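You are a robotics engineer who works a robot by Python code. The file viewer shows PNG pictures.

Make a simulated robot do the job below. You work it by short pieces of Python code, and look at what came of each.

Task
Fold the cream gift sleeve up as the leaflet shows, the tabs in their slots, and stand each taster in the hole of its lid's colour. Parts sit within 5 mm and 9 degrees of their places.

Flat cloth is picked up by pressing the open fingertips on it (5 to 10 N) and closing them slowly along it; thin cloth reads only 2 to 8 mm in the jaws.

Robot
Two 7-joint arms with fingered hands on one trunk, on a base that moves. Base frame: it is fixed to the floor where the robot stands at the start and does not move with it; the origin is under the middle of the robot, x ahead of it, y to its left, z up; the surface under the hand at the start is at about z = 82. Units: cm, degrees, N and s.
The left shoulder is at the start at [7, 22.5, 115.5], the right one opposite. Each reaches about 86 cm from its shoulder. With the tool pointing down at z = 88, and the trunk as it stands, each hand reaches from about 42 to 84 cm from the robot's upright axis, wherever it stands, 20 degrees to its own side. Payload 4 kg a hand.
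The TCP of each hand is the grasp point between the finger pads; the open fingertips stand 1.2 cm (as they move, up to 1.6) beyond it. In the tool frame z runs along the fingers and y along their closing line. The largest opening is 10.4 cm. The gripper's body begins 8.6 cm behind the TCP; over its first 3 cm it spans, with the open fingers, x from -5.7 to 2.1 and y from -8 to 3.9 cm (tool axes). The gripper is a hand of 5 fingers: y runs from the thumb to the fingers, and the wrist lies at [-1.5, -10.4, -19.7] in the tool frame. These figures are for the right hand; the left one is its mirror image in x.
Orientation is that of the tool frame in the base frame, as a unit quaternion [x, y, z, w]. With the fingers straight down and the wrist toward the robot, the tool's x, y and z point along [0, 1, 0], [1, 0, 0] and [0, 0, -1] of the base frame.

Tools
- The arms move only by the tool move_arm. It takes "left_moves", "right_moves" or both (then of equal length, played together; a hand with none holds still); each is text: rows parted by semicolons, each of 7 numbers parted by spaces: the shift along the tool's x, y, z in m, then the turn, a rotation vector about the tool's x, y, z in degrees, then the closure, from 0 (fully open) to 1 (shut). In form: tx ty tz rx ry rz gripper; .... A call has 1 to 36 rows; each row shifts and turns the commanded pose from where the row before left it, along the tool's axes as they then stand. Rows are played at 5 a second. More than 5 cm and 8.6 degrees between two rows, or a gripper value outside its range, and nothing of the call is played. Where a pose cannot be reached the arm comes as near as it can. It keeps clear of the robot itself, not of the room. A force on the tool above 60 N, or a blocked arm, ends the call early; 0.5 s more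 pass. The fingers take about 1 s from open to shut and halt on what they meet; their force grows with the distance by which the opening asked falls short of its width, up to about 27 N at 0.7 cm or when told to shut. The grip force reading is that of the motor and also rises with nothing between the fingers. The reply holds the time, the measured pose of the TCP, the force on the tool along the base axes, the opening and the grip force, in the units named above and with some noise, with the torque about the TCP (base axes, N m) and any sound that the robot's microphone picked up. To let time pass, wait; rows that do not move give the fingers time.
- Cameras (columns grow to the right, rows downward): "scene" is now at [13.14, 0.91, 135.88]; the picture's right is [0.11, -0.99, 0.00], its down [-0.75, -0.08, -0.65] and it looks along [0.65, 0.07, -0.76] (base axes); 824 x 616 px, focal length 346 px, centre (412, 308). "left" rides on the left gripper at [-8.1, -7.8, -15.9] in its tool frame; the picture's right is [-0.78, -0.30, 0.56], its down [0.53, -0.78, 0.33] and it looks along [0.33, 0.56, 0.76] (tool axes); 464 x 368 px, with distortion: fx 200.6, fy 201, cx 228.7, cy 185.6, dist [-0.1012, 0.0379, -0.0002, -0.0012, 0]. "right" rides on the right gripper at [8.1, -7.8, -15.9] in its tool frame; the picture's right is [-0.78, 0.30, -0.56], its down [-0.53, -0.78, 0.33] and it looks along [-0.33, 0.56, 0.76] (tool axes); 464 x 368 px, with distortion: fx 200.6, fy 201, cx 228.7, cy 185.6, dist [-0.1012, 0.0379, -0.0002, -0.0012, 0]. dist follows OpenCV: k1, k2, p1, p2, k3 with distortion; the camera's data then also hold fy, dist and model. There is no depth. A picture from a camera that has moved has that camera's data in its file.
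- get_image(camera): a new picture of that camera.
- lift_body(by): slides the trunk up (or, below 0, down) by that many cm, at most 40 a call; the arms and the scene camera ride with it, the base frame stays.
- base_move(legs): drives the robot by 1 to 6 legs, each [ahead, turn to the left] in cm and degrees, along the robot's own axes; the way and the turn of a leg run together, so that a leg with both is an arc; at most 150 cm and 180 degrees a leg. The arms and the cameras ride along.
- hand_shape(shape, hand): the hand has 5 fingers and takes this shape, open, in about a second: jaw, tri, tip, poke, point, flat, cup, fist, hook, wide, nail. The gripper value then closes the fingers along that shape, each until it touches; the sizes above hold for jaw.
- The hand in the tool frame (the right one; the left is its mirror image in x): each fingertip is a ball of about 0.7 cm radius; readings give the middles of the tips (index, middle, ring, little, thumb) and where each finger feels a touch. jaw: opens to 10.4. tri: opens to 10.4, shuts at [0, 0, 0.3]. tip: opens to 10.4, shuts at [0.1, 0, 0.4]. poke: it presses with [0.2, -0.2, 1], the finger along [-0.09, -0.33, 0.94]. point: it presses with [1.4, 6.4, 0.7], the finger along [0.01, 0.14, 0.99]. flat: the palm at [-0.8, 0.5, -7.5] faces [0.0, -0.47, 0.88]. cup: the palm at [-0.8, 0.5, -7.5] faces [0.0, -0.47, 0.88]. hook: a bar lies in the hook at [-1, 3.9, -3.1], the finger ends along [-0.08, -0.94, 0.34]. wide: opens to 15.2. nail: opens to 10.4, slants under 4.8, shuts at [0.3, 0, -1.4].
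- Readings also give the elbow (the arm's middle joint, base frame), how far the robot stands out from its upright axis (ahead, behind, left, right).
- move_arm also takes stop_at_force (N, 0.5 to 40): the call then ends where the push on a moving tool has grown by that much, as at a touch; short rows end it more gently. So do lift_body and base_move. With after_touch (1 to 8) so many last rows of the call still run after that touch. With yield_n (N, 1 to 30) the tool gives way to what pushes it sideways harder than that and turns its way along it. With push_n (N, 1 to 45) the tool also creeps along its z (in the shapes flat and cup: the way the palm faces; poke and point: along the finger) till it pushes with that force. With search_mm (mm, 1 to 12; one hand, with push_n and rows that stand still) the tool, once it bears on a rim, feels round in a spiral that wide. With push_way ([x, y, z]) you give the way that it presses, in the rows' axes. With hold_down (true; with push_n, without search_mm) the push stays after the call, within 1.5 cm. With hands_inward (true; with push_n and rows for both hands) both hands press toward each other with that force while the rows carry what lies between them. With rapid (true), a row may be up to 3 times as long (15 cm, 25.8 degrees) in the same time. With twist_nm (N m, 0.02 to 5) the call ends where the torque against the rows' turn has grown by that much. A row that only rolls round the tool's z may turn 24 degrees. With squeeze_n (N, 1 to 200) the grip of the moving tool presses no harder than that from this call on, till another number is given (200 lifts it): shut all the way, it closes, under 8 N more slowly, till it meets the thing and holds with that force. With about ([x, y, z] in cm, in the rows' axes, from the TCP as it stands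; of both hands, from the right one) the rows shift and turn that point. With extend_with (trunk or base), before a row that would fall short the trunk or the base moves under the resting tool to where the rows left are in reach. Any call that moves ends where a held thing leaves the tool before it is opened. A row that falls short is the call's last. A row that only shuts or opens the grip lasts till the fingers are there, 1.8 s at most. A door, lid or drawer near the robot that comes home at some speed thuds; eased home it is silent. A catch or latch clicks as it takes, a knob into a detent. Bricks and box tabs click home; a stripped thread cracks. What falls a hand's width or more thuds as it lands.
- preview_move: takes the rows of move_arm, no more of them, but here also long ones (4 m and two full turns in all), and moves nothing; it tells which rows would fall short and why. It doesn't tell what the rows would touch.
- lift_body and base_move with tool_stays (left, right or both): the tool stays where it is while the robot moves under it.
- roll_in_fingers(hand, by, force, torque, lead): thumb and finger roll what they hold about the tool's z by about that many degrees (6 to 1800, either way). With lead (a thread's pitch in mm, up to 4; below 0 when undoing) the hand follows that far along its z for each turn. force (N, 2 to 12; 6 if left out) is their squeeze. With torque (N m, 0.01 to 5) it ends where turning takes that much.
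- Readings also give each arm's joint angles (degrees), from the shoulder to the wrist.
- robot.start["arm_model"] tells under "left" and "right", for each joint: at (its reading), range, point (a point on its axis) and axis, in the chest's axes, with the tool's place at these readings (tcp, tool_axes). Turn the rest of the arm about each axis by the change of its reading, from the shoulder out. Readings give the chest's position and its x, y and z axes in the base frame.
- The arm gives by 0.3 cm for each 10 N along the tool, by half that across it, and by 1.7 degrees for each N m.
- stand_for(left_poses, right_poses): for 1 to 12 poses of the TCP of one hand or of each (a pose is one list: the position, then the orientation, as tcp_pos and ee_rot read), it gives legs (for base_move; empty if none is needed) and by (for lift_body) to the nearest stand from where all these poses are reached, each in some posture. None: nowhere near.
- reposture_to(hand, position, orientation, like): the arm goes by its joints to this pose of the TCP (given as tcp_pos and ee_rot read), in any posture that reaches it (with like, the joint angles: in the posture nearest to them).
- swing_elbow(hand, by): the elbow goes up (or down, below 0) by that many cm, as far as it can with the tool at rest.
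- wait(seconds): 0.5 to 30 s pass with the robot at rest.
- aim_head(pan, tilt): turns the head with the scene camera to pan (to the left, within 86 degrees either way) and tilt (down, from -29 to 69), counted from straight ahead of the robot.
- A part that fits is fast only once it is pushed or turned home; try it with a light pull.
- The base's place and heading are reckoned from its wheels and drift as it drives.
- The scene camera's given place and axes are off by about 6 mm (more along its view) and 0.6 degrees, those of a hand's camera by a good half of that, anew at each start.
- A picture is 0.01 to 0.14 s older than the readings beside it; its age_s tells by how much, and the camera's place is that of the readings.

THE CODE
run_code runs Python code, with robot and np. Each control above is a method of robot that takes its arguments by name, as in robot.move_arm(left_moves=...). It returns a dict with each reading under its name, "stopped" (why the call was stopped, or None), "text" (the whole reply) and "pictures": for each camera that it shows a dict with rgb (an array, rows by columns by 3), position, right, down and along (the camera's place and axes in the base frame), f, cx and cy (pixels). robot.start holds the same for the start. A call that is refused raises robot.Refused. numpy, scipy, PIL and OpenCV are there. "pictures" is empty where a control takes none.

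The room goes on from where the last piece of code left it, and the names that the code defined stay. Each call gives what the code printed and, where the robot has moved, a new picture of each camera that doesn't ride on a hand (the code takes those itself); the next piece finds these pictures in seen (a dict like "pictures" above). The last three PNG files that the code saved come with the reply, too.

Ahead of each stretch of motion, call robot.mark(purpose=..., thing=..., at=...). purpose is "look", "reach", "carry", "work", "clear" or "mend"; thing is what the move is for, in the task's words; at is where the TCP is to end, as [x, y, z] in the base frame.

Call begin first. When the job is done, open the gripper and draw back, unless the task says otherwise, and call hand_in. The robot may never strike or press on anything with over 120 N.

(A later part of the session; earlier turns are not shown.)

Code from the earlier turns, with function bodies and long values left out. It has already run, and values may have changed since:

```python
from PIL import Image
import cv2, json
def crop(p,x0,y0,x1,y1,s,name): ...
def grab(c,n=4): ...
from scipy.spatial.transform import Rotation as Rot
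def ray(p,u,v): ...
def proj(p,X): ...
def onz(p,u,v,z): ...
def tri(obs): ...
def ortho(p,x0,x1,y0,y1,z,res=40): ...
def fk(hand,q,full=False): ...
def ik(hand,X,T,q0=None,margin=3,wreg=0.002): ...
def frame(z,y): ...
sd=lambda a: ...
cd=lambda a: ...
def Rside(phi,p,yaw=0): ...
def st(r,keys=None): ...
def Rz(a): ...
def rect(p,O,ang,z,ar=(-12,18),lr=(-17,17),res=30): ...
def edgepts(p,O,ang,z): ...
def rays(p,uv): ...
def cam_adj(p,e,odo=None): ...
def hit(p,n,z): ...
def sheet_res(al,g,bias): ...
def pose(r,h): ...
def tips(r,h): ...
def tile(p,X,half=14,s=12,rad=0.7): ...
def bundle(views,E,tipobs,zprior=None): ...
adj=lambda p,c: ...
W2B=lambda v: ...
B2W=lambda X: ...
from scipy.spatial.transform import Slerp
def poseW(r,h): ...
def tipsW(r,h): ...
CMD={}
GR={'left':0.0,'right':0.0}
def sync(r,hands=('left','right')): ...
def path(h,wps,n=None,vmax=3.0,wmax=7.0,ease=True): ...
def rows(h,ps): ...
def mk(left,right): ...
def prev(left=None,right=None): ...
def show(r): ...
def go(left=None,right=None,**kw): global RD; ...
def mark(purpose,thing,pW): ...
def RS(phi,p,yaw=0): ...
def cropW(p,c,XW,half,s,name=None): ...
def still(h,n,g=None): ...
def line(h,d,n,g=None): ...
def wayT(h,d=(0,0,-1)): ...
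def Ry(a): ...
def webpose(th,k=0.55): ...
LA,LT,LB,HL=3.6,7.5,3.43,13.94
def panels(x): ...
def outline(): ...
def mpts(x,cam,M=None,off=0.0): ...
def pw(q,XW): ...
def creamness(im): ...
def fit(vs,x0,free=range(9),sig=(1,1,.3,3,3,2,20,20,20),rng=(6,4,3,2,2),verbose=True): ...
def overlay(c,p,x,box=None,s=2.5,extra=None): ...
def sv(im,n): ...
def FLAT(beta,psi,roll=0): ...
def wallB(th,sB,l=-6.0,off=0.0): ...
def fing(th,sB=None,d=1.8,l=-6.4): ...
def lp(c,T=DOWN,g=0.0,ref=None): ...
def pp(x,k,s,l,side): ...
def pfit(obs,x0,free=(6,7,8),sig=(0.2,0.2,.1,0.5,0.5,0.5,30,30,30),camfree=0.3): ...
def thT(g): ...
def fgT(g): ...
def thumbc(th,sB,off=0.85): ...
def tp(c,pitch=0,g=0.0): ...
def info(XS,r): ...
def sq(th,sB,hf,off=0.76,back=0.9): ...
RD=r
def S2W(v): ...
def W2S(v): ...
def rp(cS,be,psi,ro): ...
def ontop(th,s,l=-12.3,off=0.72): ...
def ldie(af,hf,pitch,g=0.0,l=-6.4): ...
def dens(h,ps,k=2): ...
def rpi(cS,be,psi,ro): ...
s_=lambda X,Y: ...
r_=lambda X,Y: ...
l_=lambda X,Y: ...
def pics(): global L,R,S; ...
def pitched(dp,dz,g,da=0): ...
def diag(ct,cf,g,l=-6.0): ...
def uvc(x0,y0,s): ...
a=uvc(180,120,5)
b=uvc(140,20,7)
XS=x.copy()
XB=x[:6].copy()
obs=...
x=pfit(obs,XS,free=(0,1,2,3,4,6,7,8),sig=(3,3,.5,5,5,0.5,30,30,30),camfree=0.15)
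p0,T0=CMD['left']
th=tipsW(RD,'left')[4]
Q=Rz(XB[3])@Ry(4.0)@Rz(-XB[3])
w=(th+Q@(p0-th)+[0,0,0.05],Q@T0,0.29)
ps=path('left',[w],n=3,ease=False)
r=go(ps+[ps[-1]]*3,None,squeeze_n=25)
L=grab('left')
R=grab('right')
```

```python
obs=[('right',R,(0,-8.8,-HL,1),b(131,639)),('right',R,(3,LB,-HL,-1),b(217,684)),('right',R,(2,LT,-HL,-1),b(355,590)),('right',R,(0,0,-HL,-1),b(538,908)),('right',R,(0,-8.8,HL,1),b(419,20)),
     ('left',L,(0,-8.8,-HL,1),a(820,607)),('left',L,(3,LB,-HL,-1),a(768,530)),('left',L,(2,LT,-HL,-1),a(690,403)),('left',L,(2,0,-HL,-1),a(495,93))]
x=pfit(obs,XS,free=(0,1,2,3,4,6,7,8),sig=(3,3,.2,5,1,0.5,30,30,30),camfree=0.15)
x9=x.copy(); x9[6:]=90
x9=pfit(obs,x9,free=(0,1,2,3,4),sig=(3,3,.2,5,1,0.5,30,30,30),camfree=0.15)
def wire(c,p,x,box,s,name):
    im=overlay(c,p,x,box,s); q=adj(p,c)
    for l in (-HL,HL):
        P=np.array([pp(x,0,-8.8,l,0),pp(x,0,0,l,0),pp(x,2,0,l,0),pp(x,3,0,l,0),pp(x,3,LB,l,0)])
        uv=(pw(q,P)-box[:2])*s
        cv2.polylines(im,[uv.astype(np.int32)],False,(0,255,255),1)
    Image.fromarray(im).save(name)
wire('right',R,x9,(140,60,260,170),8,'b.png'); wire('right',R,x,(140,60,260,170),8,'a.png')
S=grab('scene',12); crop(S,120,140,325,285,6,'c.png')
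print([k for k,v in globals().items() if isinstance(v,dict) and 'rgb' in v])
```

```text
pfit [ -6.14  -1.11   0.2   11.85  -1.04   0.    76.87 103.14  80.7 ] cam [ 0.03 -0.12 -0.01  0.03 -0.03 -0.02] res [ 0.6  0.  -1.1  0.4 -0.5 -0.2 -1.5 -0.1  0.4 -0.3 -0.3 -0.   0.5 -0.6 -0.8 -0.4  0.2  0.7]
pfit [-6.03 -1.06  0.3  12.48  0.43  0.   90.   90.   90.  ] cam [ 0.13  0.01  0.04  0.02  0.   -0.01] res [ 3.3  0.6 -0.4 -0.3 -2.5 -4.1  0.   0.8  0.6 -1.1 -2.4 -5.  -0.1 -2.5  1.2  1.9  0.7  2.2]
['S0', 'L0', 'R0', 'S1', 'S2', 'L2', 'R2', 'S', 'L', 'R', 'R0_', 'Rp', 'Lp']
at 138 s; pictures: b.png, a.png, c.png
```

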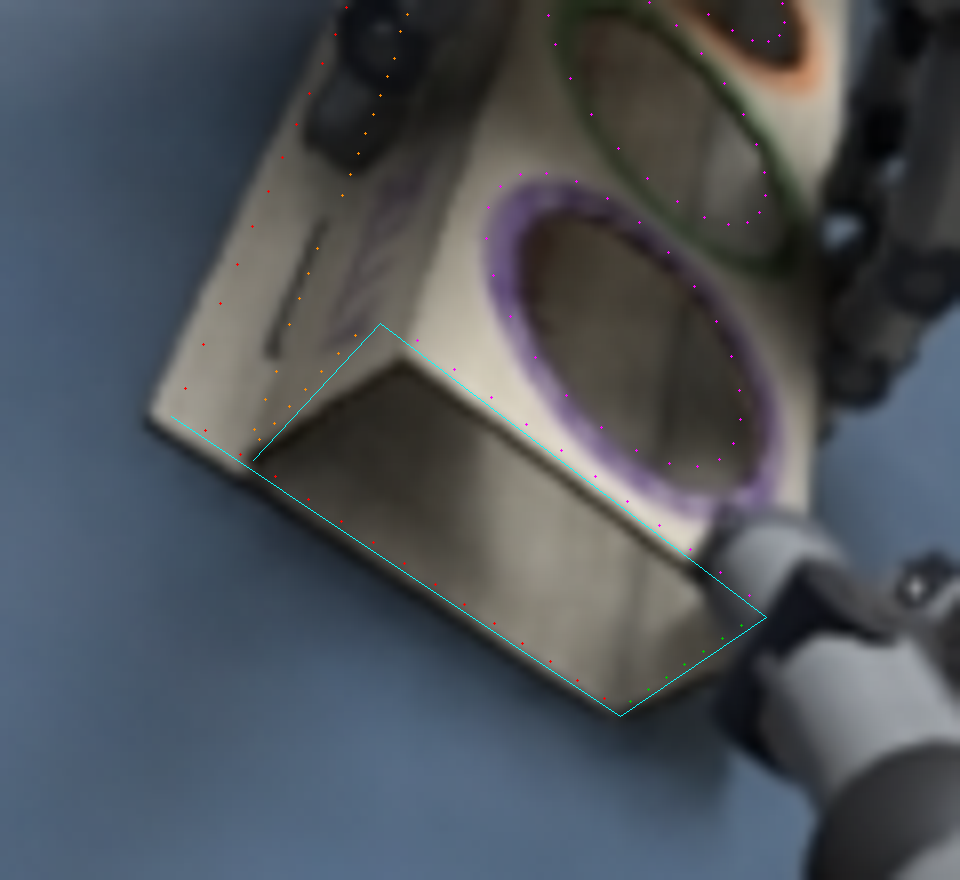

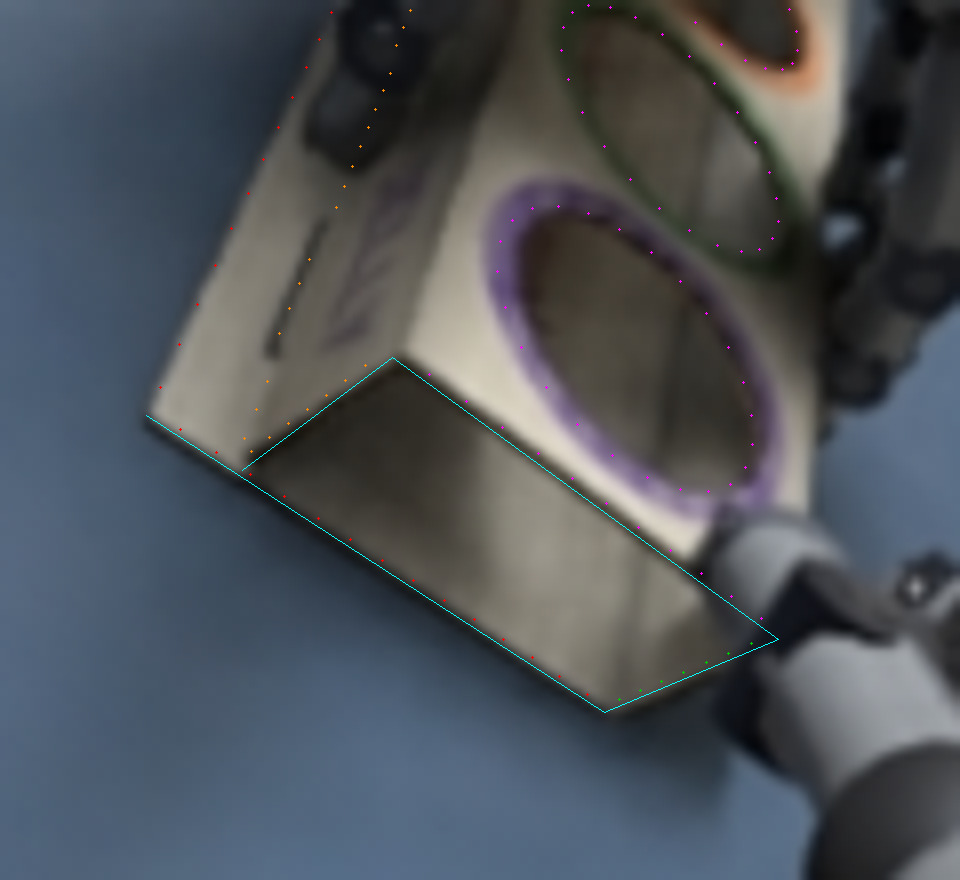

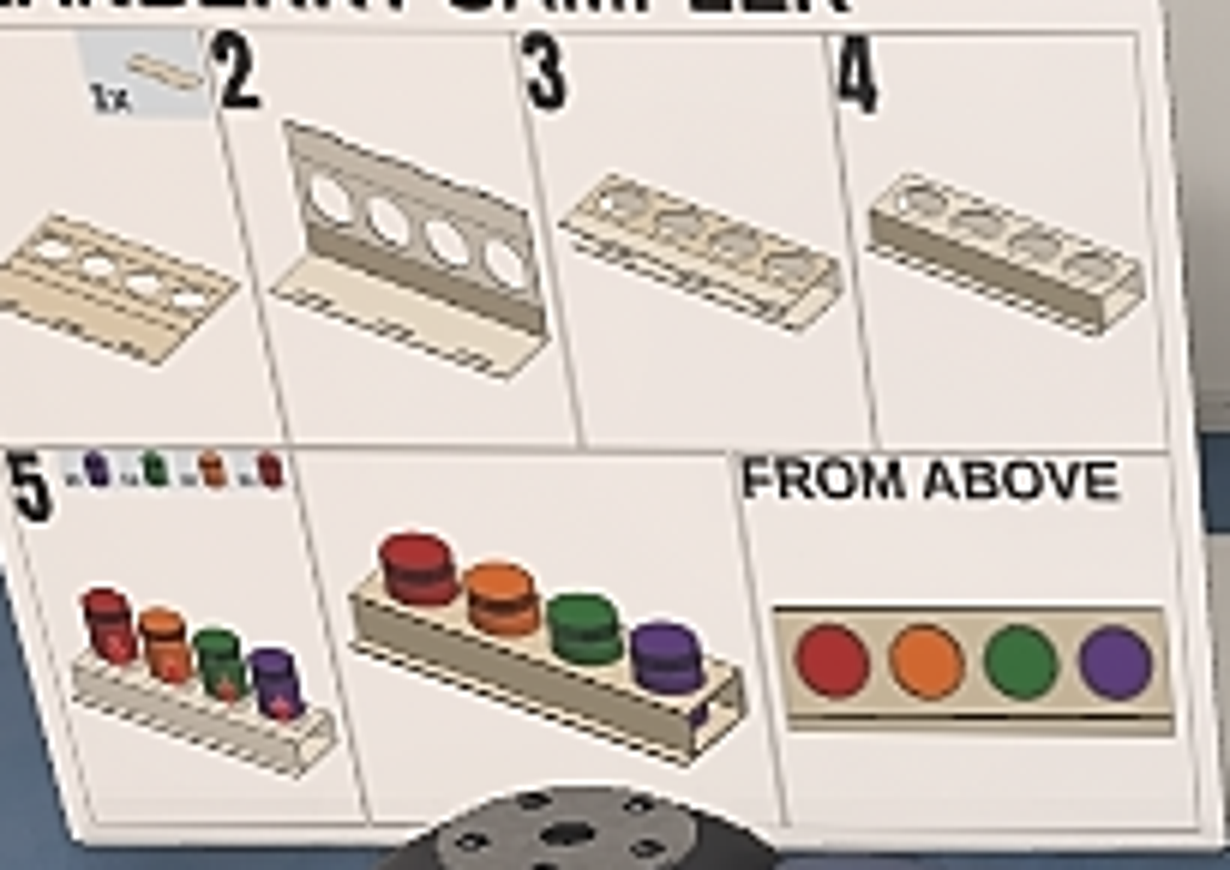

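```python
XS=x.copy(); XB=x[:6].copy()
q=adj(S,'scene')
for uv in [(508,212),(583,440),(180,445)]: print(B2W(onz(q,*uv,82.0)))
XN=np.array([-1.0,0.0,0,0.0,0,0])
Q=Rz(XN[3]-XB[3]); p0,T0=CMD['left']
wl=(Q@(p0-[XB[0],XB[1],0])+[XN[0],XN[1],0],Q@T0,GR['left'])
def thR(g): return thT(g)
def rpose(c,t,g,X=None):
    X=XB if X is None else X
    t=np.radians(t); T=Rz(X[3])@np.array([[-1,0,0],[0,np.sin(t),np.cos(t)],[0,np.cos(t),-np.sin(t)]]).T
    return (Rz(X[3])@np.array(c,float)+[X[0],X[1],0]-T@thR(g),T,g)
wr=rpose((-5.5,-16.2,1.7),38,0.70,XN); wi=rpose((-5.5,-12.3,1.4),38,0.70,XN)
print(wl[0],wr[0],'wrist',wr[0]+wr[1]@[-1.5,-10.4,-19.7],'cam',wr[0]+wr[1]@[8.1,-7.8,-15.9],'body',wi[0]+wi[1]@[0,-8,-8.6])
pr=path('right',[wr,wi]); pl=path('left',[wl],n=len(pr))
print(len(pr)); print(prev(pl,pr)['text'])
```

```text
[ 36.97 -26.74   0.  ]
[-24.98 -26.32   0.  ]
[-25.21  35.22   0.  ]
[-4.46 -6.1   2.52] [ -6.5  -15.11   3.83] wrist [ -5.   -37.04   7.76] cam [-14.6  -32.44   7.47] body [ -6.5  -22.91   2.52]
11
every row is in reach
left fingertips at the last pose, as now bent (base frame): [[72.6, -21.1, 85.0], [72.0, -19.5, 84.9], [71.6, -17.8, 85.4], [70.5, -16.6, 86.7], [63.6, -23.2, 83.1]]
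right fingertips at the last pose, as now bent (base frame): [[65.1, -23.8, 94.3], [67.0, -22.3, 94.8], [69.4, -22.5, 94.4], [72.2, -24.1, 93.4], [63.6, -28.7, 92.7]]
every row is in reach
left fingertips at the last pose, as now bent (base frame): [[72.6, -21.1, 85.0], [72.0, -19.5, 84.9], [71.6, -17.8, 85.4], [70.5, -16.6, 86.7], [63.6, -23.2, 83.1]]
right fingertips at the last pose, as now bent (base frame): [[65.1, -23.8, 94.3], [67.0, -22.3, 94.8], [69.4, -22.5, 94.4], [72.2, -24.1, 93.4], [63.6, -28.7, 92.7]]
at 138 s; pictures: scene
```

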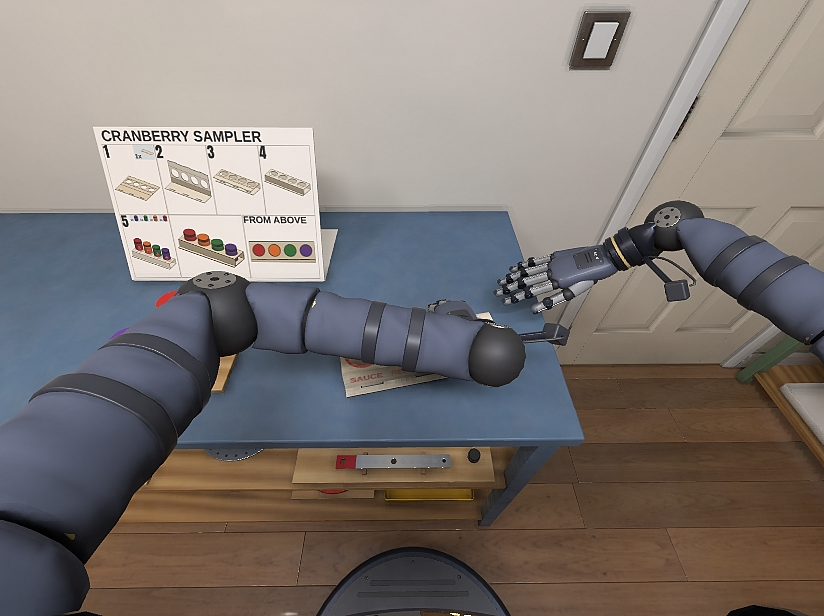

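```python
mark('mend','cream gift sleeve (slide it back, bring the thumb to its open end)',wr[0])
r=robot.hand_shape(shape='jaw',hand='right'); RD=r; GR['right']=0.0; show(r)
mid=(wr[0]+[1.0,-3.5,0.8],Slerp([0,1],Rot.from_matrix(np.array([CMD['right'][1],wr[1]])))(0.75).as_matrix(),0.6)
pr=path('right',[mid,wr],n=10); pl=path('left',[wl],n=8)
for p,T,g in pr: print((p+T@thT(g)).round(1),(p+T@fgT(g)).round(1))
r=go(pl,pr)
XB=XN.copy(); XS=np.r_[XN,XS[6:]]
print(r['right_fingertips'])
L=grab('left');R=grab('right')
Image.fromarray(overlay('left',L,XS,(150,60,400,320),4)).save('a.png'); Image.fromarray(overlay('right',R,XS,(100,60,400,320),3.6)).save('b.png')
```

```text
left W [-8.42 -7.63  2.5 ] err [-0.14  0.17 -0.02] rot [-0.1  0.2  0. ] F [0.24 1.18 2.1 ] Tq [-0.11  0.06  0.03] w 8.21 g 25.6
    j [72.7, 2.0, -98.4, 98.7, 26.2, -101.8, 109.2] tips [[-3.66, -7.23, 3.03], [-4.06, -5.58, 3.08], [-12.8, -8.5, 1.25]]
right W [ -1.21 -26.53   4.18] err [ 0.   -0.08  0.04] rot [-0.7  0.8 -0.2] F [ 0.78 -0.54 -0.1 ] Tq [ 0.01 -0.01 -0.03] w 9.93 g 0.1
    j [63.8, 53.6, -68.3, 77.6, 114.7, -67.9, -80.4] tips [[-1.79, -20.64, 4.38], [-0.04, -20.1, 4.57], [-2.14, -31.73, 3.26]]
stopped None t 139.2 chest z 115.73 {'left_touch': [[-0.55, 4.49, -0.5], [1.05, 4.16, 0.23], [2.79, 4.53, -0.35], None, [0.0, -4.18, 0.53]]}
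[ -1.5 -31.6   3.2] [ -1.9 -20.4   4.6]
[ -2.2 -30.1   2.9] [ -2.6 -19.9   5.1]
[ -2.9 -28.4   2.6] [ -3.3 -19.3   5.4]
[ -3.5 -26.6   2.4] [ -4.  -18.7   5.7]
[ -4.2 -24.7   2.3] [ -4.6 -17.9   5.9]
[ -4.8 -22.8   2.3] [ -5.2 -17.2   5.9]
[ -5.3 -20.9   2.4] [ -5.7 -16.3   5.9]
[ -5.8 -19.1   2.3] [ -6.2 -15.2   5.8]
[ -6.3 -17.2   1.9] [ -6.6 -13.9   5.5]
[ -6.5 -16.2   1.7] [ -6.8 -13.3   5.2]
left W [-4.59 -6.11  2.46] err [-0.13 -0.01 -0.06] rot [-0.3  0.4  0.1] F [-0.03 -0.82  2.1 ] Tq [-0.09  0.18  0.04] w 8.22 g 24.5
    j [75.3, 10.0, -99.1, 100.2, 25.2, -86.6, 98.8] tips [[0.14, -6.63, 2.99], [-0.01, -5.01, 2.91], [-9.04, -6.07, 1.12]]
right W [ -6.66 -15.21   3.61] err [-0.16 -0.1  -0.22] rot [-0.7  0.9 -0.2] F [-0.05  0.54  0.7 ] Tq [ 0.02 -0.01  0.  ] w 3.0 g 0.1
    j [37.6, 42.7, -47.2, 70.5, 146.9, -73.4, -99.3] tips [[-7.28, -13.85, 4.85], [-5.53, -13.64, 5.12], [-6.76, -16.14, 2.29]]
stopped None t 141.7 chest z 115.63 {'left_touch': [[-0.62, 4.47, -0.43], [1.16, 4.24, 0.21], [2.82, 4.62, -0.42], None, [0.07, -4.18, 0.51]], "left joints allow a turn about the tool's z of": [70.0, -100.0], "right joints allow a turn about the tool's z of": [70.0, -100.0]}
[[0.64, 1.81, 0.3], [-1.11, 2.18, 0.28], [-2.75, 2.35, 0.02], [-4.32, 2.47, -1.23], [0.07, -1.61, 0.1]]
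at 142 s; pictures: scene, a.png, b.png
```

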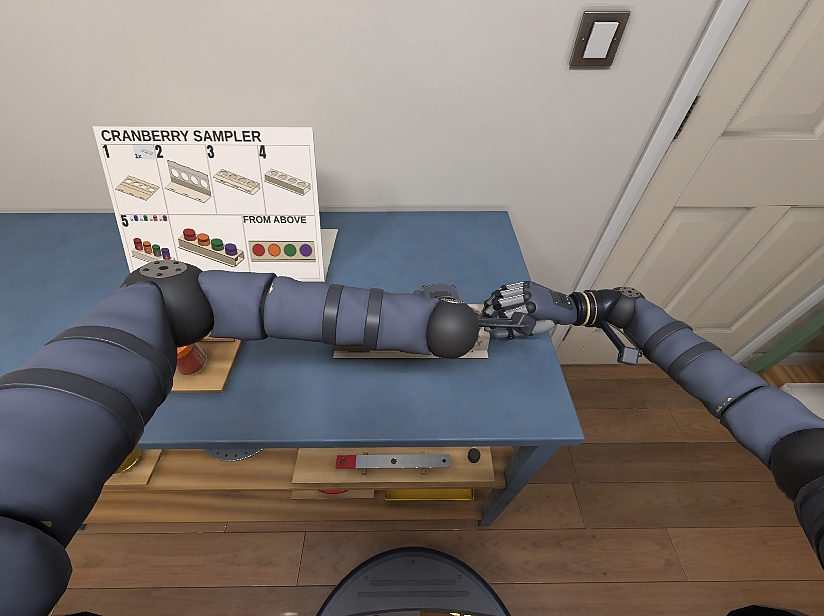

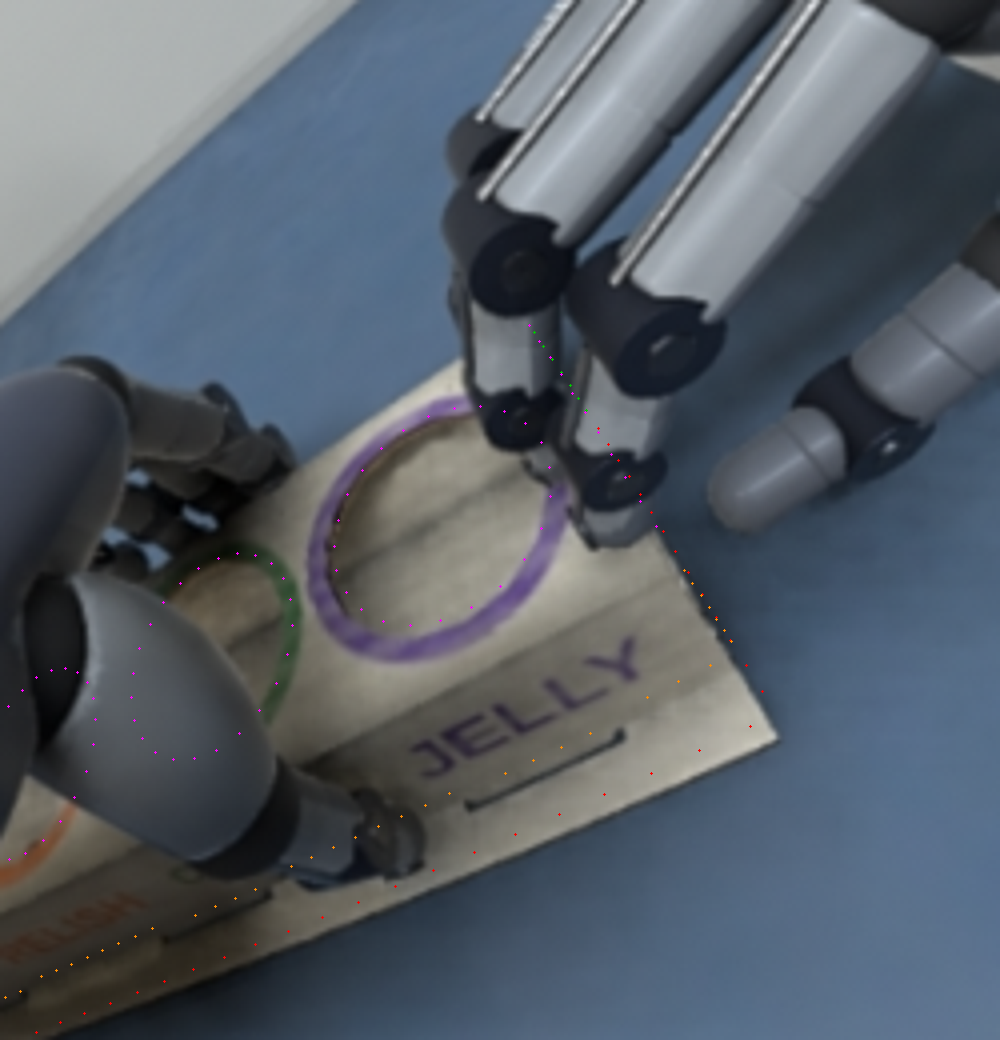

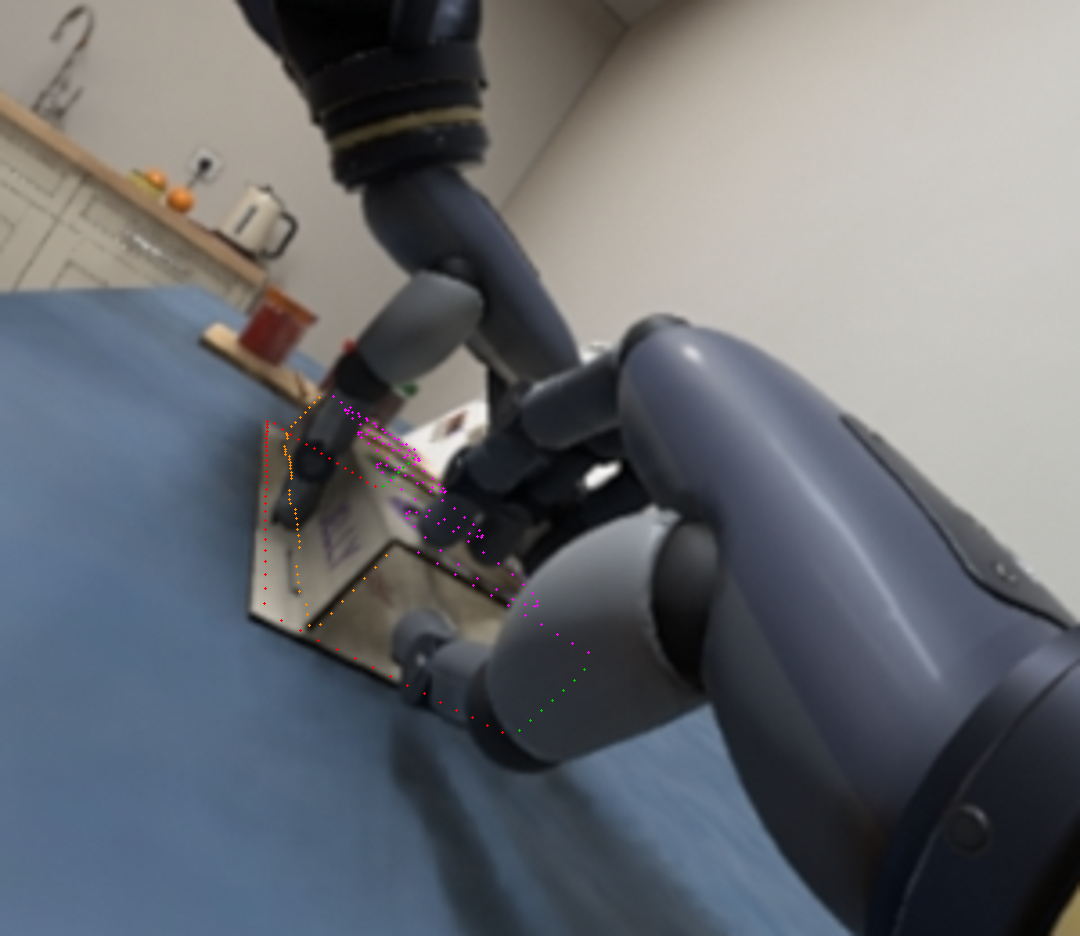

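```python
a=uvc(150,60,4); b=uvc(100,60,3.6)
obs=[('right',R,(0,-8.8,-HL,1),b(250,611)),('right',R,(3,LB,-HL,-1),b(306,627)),('right',R,(2,LT,-HL,-1),b(392,538)),('right',R,(0,-8.8,HL,1),b(267,424)),
     ('left',L,(0,-8.8,-HL,1),a(778,737)),('left',L,(3,LB,-HL,-1),a(737,676)),('left',L,(2,LT,-HL,-1),a(682,570))]
x=pfit(obs,XS,free=(0,1,2,3,6,7,8),sig=(3,3,.1,5,1,0.5,2,2,2),camfree=0.15)
XS=x.copy(); XB=x[:6].copy(); XB[2]=0
ql,qr=adj(L,'left'),adj(R,'right')
for nm,ul,ur in [('tip',(748,492),(418,630)),('ip',(890,447),(420,670))]:
    t=tri([(ql,*a(*ul)),(qr,*b(*ur))]); print(nm,t, W2S(B2W(t[0] if isinstance(t,tuple) else t)))
print(W2S(tipsW(RD,'right')).round(2)); print(W2S(tipsW(RD,'left')).round(2))
print('c3',W2S(pp(x,3,0,-HL,0)),'foot',W2S(pp(x,3,LB,-HL,0)))
crop(R,155,170,275,290,9,'b.png')
```

```text
pfit [ -1.13   0.02  -0.1   -0.93   0.     0.    76.98 102.44  81.02] cam [ 0.07 -0.02  0.03  0.05 -0.   -0.04] res [ 0.5 -1.  -2.1  0.5 -0.1 -0.2  0.3 -0.4  0.2  0.2  1.  -0.9 -2.1 -0.2]
tip (array([ 68.54, -31.67,  84.42]), [0.01, 0.01]) [ -5.25 -15.77   2.42]
ip (array([ 68.69, -34.12,  84.36]), [0.04, 0.04]) [ -5.76 -18.17   2.36]
[[ -5.93 -13.96   4.85]
 [ -4.18 -13.72   5.12]
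 [ -2.53 -13.8    5.39]
 [ -0.94 -14.68   6.24]
 [ -5.37 -16.25   2.29]]
[[ 1.38 -6.62  2.99]
 [ 1.2  -5.01  2.91]
 [ 1.29 -3.24  3.29]
 [ 0.66 -1.86  4.64]
 [-7.82 -6.22  1.12]]
c3 [ -6.69 -13.94   3.62] foot [ -7.26 -13.94   0.24]
at 142 s; pictures: b.png
```

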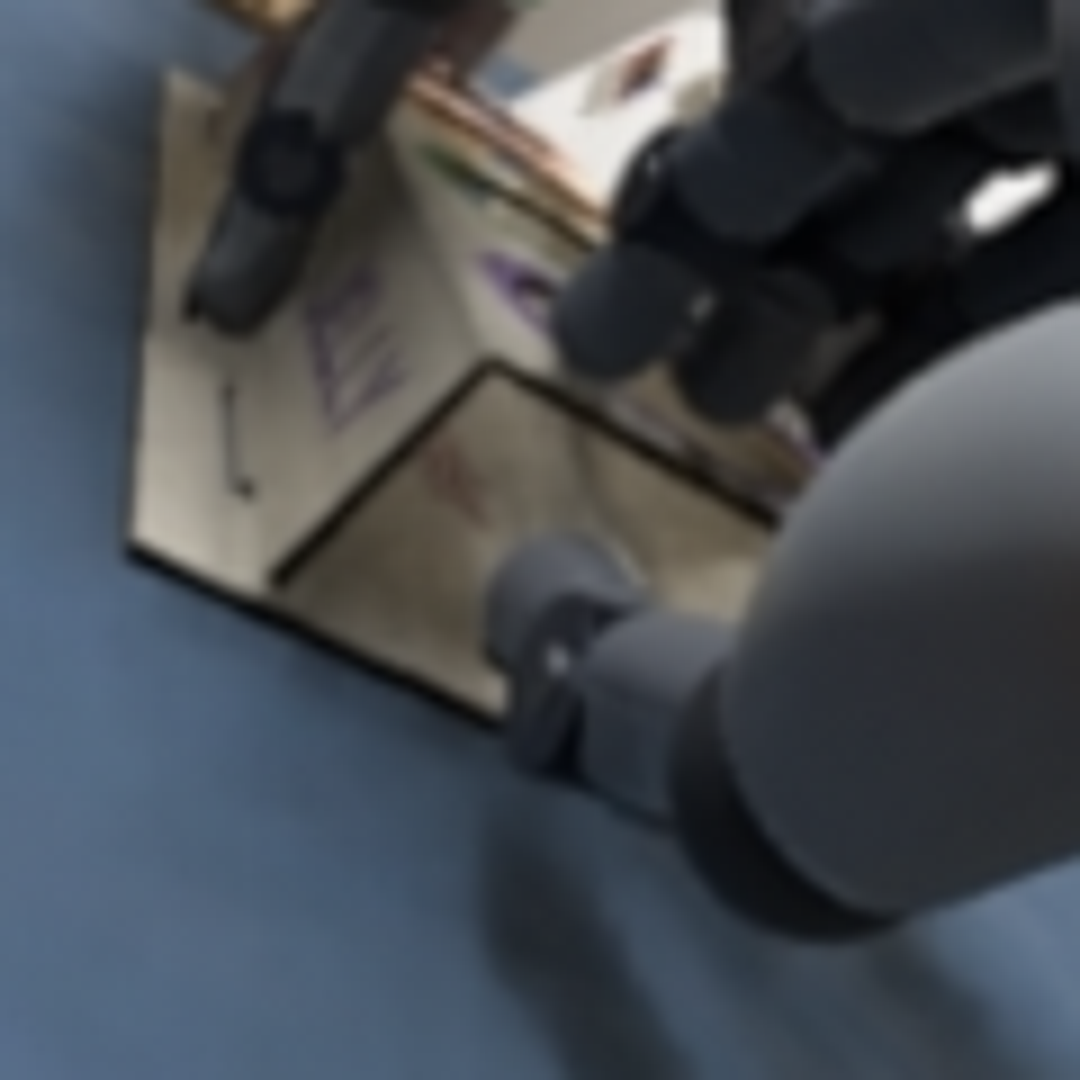

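```python
p0,T0=CMD['right']; d=Rz(XB[3])@np.array([-0.15,4.1,0.0])
ps=path('right',[(p0+d,T0,GR['right'])],n=4)
mark('mend','cream gift sleeve (thumb under its top, to reseat the tabs)',p0+d)
r=go(None,ps,squeeze_n=200)
print(W2S(tipsW(r,'right')).round(2))
if np.linalg.norm(r['right_contact_force'])<3:
    ps=line('left',(0,0,-0.8),3)
    mark('mend','cream gift sleeve (hold its base down)',ps[-1][0])
    r=go(ps+[ps[-1]]*1,None,squeeze_n=12)
    print(W2S(tipsW(r,'left')).round(2))
L=grab('left');R=grab('right')
crop(L,200,130,380,290,6,'a.png'); crop(R,130,150,290,300,7,'b.png')
```

```text
left W [-4.59 -6.1   2.46] err [-0.12  0.   -0.06] rot [-0.3  0.4  0.1] F [-0.93 -0.67  3.6 ] Tq [-0.06  0.16  0.06] w 8.22 g 24.5
    j [75.3, 10.0, -99.0, 100.2, 25.3, -86.6, 98.8] tips [[0.15, -6.62, 2.99], [-0.01, -5.0, 2.91], [-9.04, -6.06, 1.12]]
right W [ -6.69 -11.04   3.68] err [-0.11 -0.03 -0.15] rot [-0.8  0.8 -0. ] F [-0.41  0.02  0.5 ] Tq [-0.03  0.01  0.02] w 3.02 g 0.1
    j [35.3, 38.4, -43.7, 73.8, 140.8, -69.6, -95.4] tips [[-7.31, -9.25, 5.22], [-5.62, -9.26, 5.22], [-6.68, -12.24, 1.62]]
stopped None t 143.0 chest z 115.59 {'left_touch': [[-0.65, 4.55, -0.48], [1.14, 4.16, 0.2], [2.85, 4.43, -0.37], None, [0.09, -4.15, 0.54]], "right joints allow a turn about the tool's z of": [70.0, -100.0]}
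[[ -6.03  -9.37   5.22]
 [ -4.34  -9.35   5.22]
 [ -2.63  -9.61   5.46]
 [ -1.04 -10.49   6.31]
 [ -5.35 -12.35   1.62]]
left W [-4.58 -6.19  2.36] err [-0.12 -0.09  0.64] rot [-0.5  1.1  0.2] F [ 1.22 -0.46 14.5 ] Tq [-0.1   0.8   0.05] w 7.96 g 12.2
    j [75.0, 10.1, -98.6, 99.5, 25.8, -86.0, 98.3] tips [[0.16, -6.71, 2.84], [0.15, -5.07, 2.83], [-9.15, -6.1, 1.15]]
right W [ -6.75 -11.04   3.73] err [-0.16 -0.03 -0.1 ] rot [-0.8  0.7 -0.2] F [ 0.9  -0.47 -0.2 ] Tq [-0.04 -0.01  0.  ] w 3.02 g 0.0
    j [35.3, 38.4, -43.7, 73.7, 140.8, -69.6, -95.5] tips [[-7.36, -9.26, 5.27], [-5.67, -9.27, 5.28], [-6.73, -12.25, 1.67]]
stopped None t 144.2 chest z 115.46 {'left_touch': [[-0.73, 4.41, -0.56], [1.04, 4.19, 0.04], [2.82, 4.45, -0.42], None, [-0.1, -4.74, 0.76]], "left joints allow a turn about the tool's z of": [70.0, -100.0]}
[[ 1.39 -6.7   2.84]
 [ 1.36 -5.06  2.83]
 [ 1.41 -3.34  3.24]
 [ 0.69 -1.94  4.48]
 [-7.92 -6.24  1.15]]
at 144 s; pictures: scene, a.png, b.png
```

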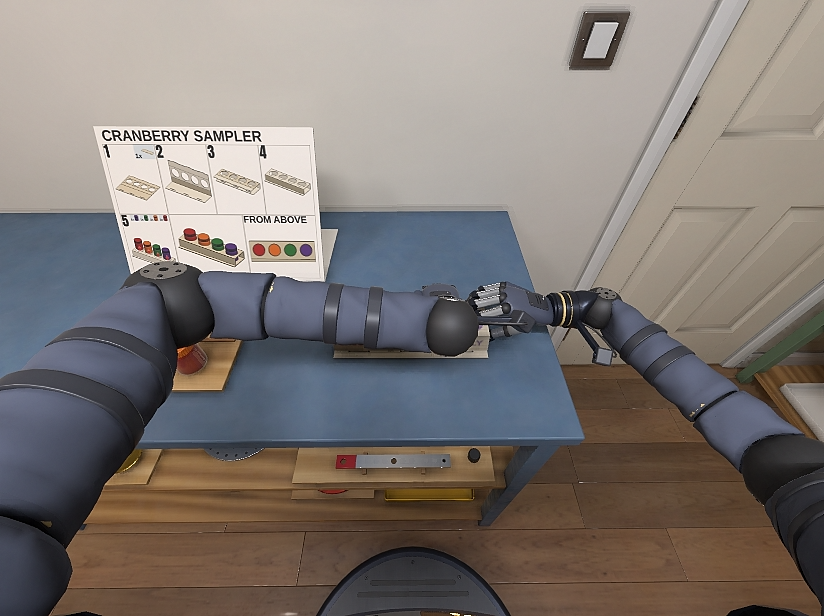

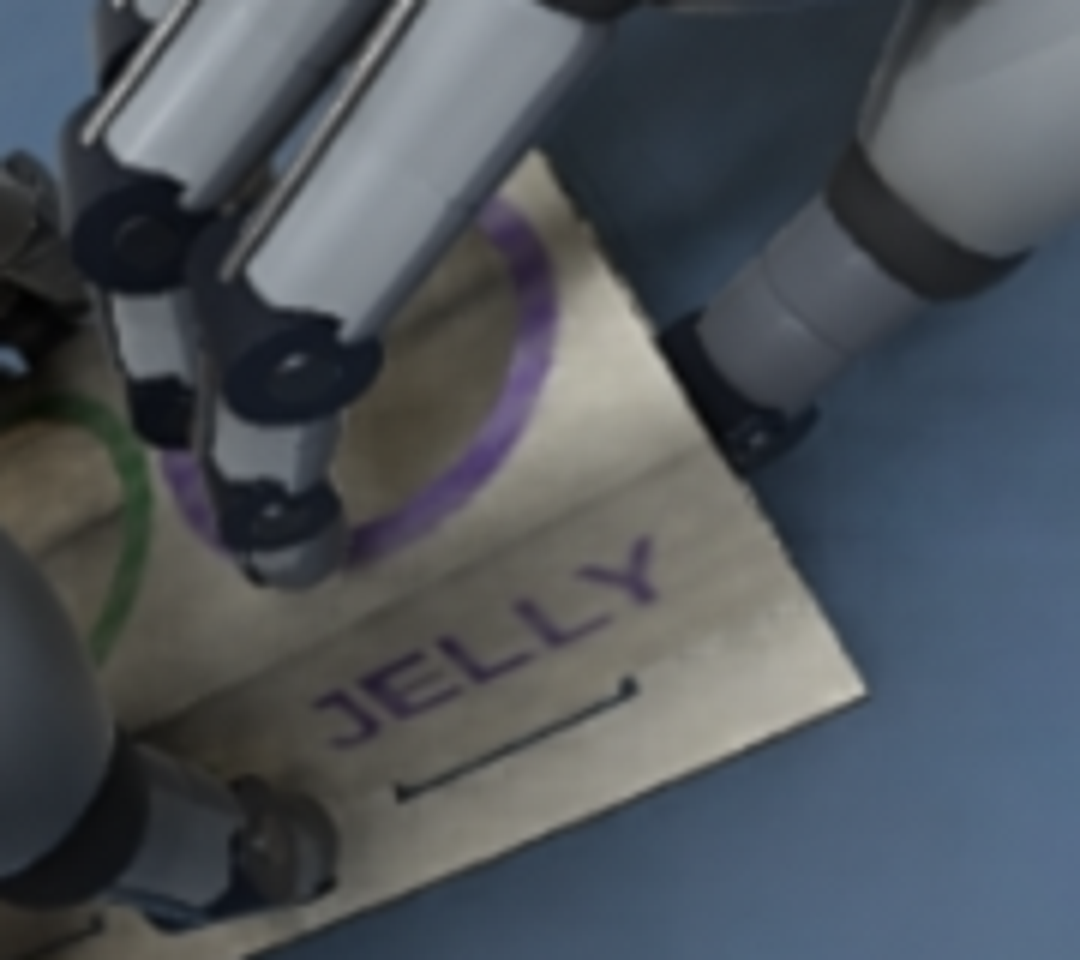

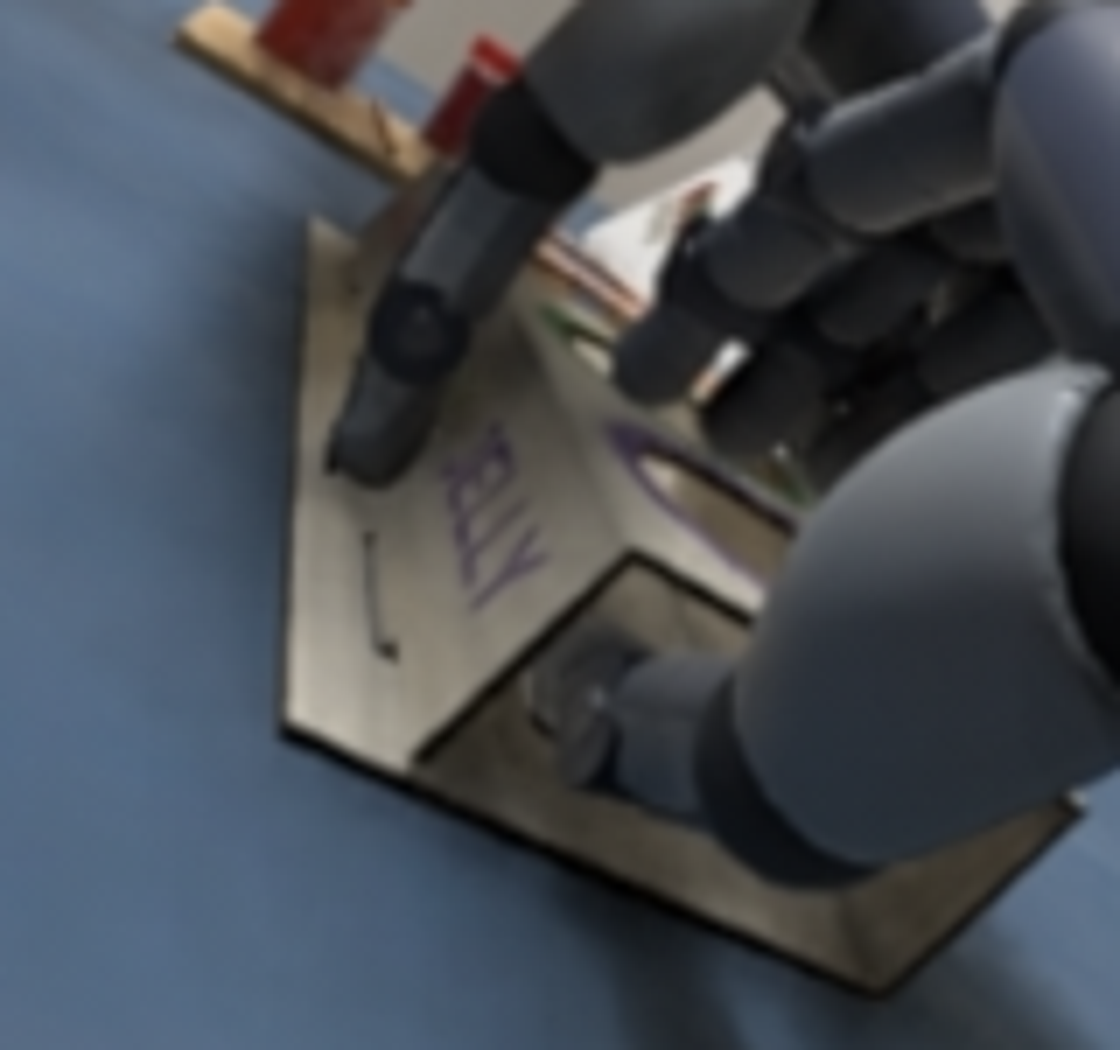

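```python
RA=R
pl=line('left',(0,0,-0.6),4); pr=line('right',(0,0,1.6),4)
mark('mend','cream gift sleeve (ease the tabs out to reseat them square)',pr[-1][0])
r=go(pl+[pl[-1]]*1,pr+[pr[-1]]*1)
print(W2S(tipsW(r,'right')).round(2)); print(W2S(tipsW(r,'left')).round(2))
L=grab('left');R=grab('right')
crop(L,200,130,380,290,6,'a.png'); crop(R,130,150,300,320,6,'b.png')
```

```text
left W [-4.69 -6.09  2.31] err [-0.22  0.01  1.19] rot [-0.6  1.5  0.3] F [-0.72  2.51 25.5 ] Tq [-0.08  1.11  0.1 ] w 7.97 g 12.7
    j [74.8, 10.0, -98.4, 99.2, 26.0, -85.8, 98.1] tips [[0.1, -6.66, 2.79], [0.04, -4.95, 2.75], [-9.24, -5.9, 1.23]]
right W [ -6.75 -11.05   5.01] err [-0.17 -0.04 -0.42] rot [-0.7  0.8 -0.2] F [-0.82 -2.78 -6.9 ] Tq [ 0.16 -0.02  0.01] w 3.37 g 0.1
    j [35.6, 39.1, -43.0, 75.7, 140.9, -69.0, -93.6] tips [[-7.36, -9.27, 6.55], [-5.67, -9.28, 6.56], [-6.77, -12.52, 2.46]]
stopped None t 145.7 chest z 115.46 {'left_touch': [[-0.62, 4.49, -0.6], [1.07, 4.22, 0.12], [2.76, 4.47, -0.42], None, [-0.14, -4.91, 0.83]], 'right_touch': [None, None, None, None, [-0.04, -2.92, -1.34]], "left joints allow a turn about the tool's z of": [70.0, -100.0], "right joints allow a turn about the tool's z of": [70.0, -100.0]}
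[[ -6.09  -9.39   6.55]
 [ -4.4   -9.37   6.56]
 [ -2.69  -9.64   6.79]
 [ -1.1  -10.52   7.65]
 [ -5.44 -12.62   2.46]]
[[ 1.34 -6.66  2.79]
 [ 1.25 -4.95  2.75]
 [ 1.3  -3.22  3.16]
 [ 0.58 -1.82  4.39]
 [-8.02 -6.05  1.23]]
at 146 s; pictures: scene, a.png, b.png
```

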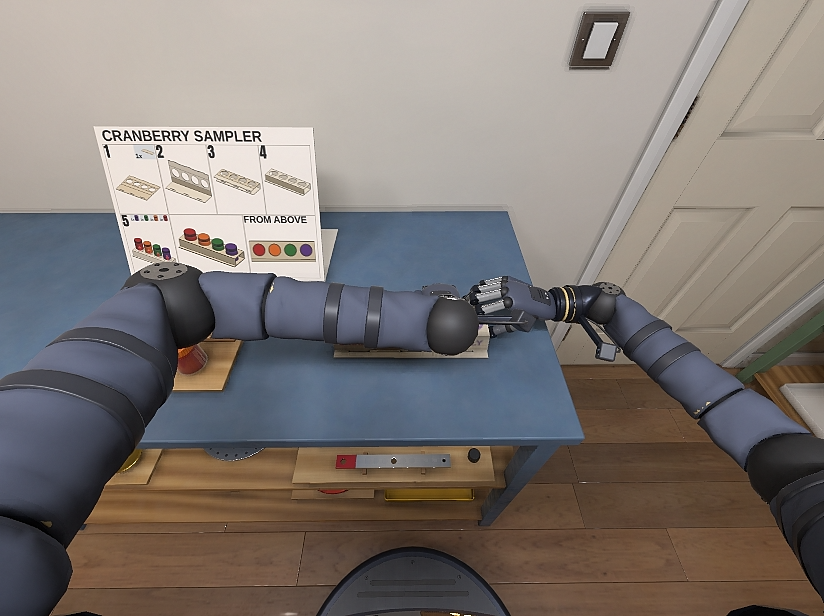

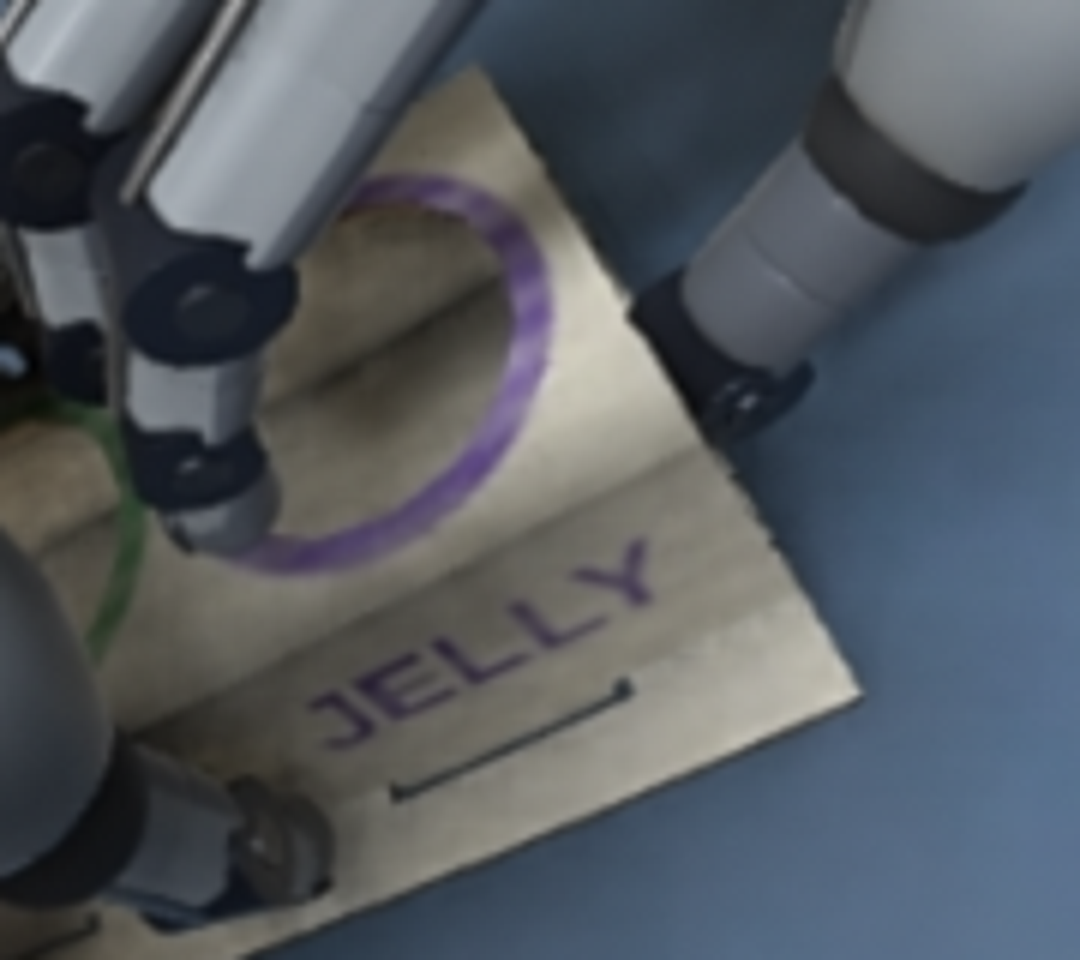

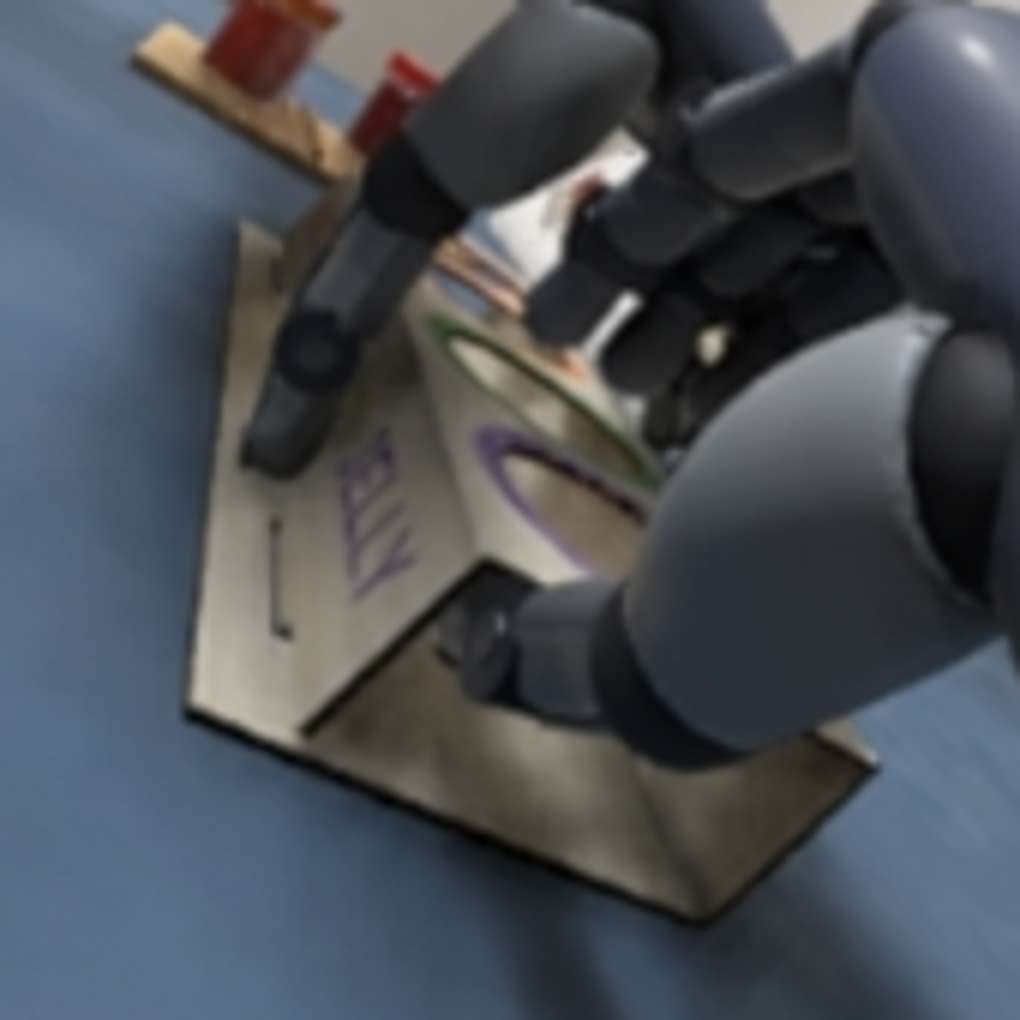

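```python
pl=line('left',(0,0,-0.4),4); pr=line('right',(0,0.15,0.8),4,g=0.75)
mark('mend','cream gift sleeve (ease the tabs out to reseat them square)',pr[-1][0])
r=go(pl+[pl[-1]]*1,pr+[pr[-1]]*1)
print(W2S(tipsW(r,'right')).round(2)); print(W2S(tipsW(r,'left')).round(2))
L=grab('left');R=grab('right')
crop(L,200,130,380,290,6,'a.png'); crop(R,130,150,300,320,6,'b.png')
```

```text
left W [-4.63 -6.22  2.19] err [-0.17 -0.12  1.47] rot [-0.6  1.5 -0.4] F [-0.86  0.25 29.3 ] Tq [ 0.03  1.34 -0.1 ] w 7.02 g 0.7
    j [75.8, 9.8, -99.2, 99.1, 27.0, -85.1, 98.4] tips [[-0.42, -6.88, 2.5], [-0.29, -5.17, 2.56], [-9.07, -5.93, 1.27]]
right W [ -6.71 -10.88   5.96] err [-0.13 -0.02 -0.27] rot [-0.7  0.5 -0.2] F [0.28 0.23 0.  ] Tq [0.01 0.01 0.01] w 2.53 g 0.1
    j [36.2, 39.6, -42.7, 77.1, 140.7, -68.5, -92.1] tips [[-7.27, -9.27, 7.26], [-5.5, -9.33, 7.24], [-6.69, -11.99, 4.07]]
stopped None t 147.9 chest z 115.37 {'left_touch': [[-0.63, 3.64, 0.29], None, [2.74, 3.8, -0.08], [4.24, 3.97, -0.98], [-0.09, -5.01, 1.01]], "left joints allow a turn about the tool's z of": [70.0, -80.0], "right joints allow a turn about the tool's z of": [60.0, -100.0]}
[[ -5.99  -9.38   7.26]
 [ -4.22  -9.42   7.24]
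 [ -2.72  -9.71   7.55]
 [ -1.08 -10.43   8.33]
 [ -5.37 -12.09   4.07]]
[[ 0.82 -6.88  2.5 ]
 [ 0.92 -5.18  2.56]
 [ 0.84 -3.58  2.96]
 [ 0.53 -1.95  4.17]
 [-7.85 -6.07  1.27]]
at 148 s; pictures: scene, a.png, b.png
```

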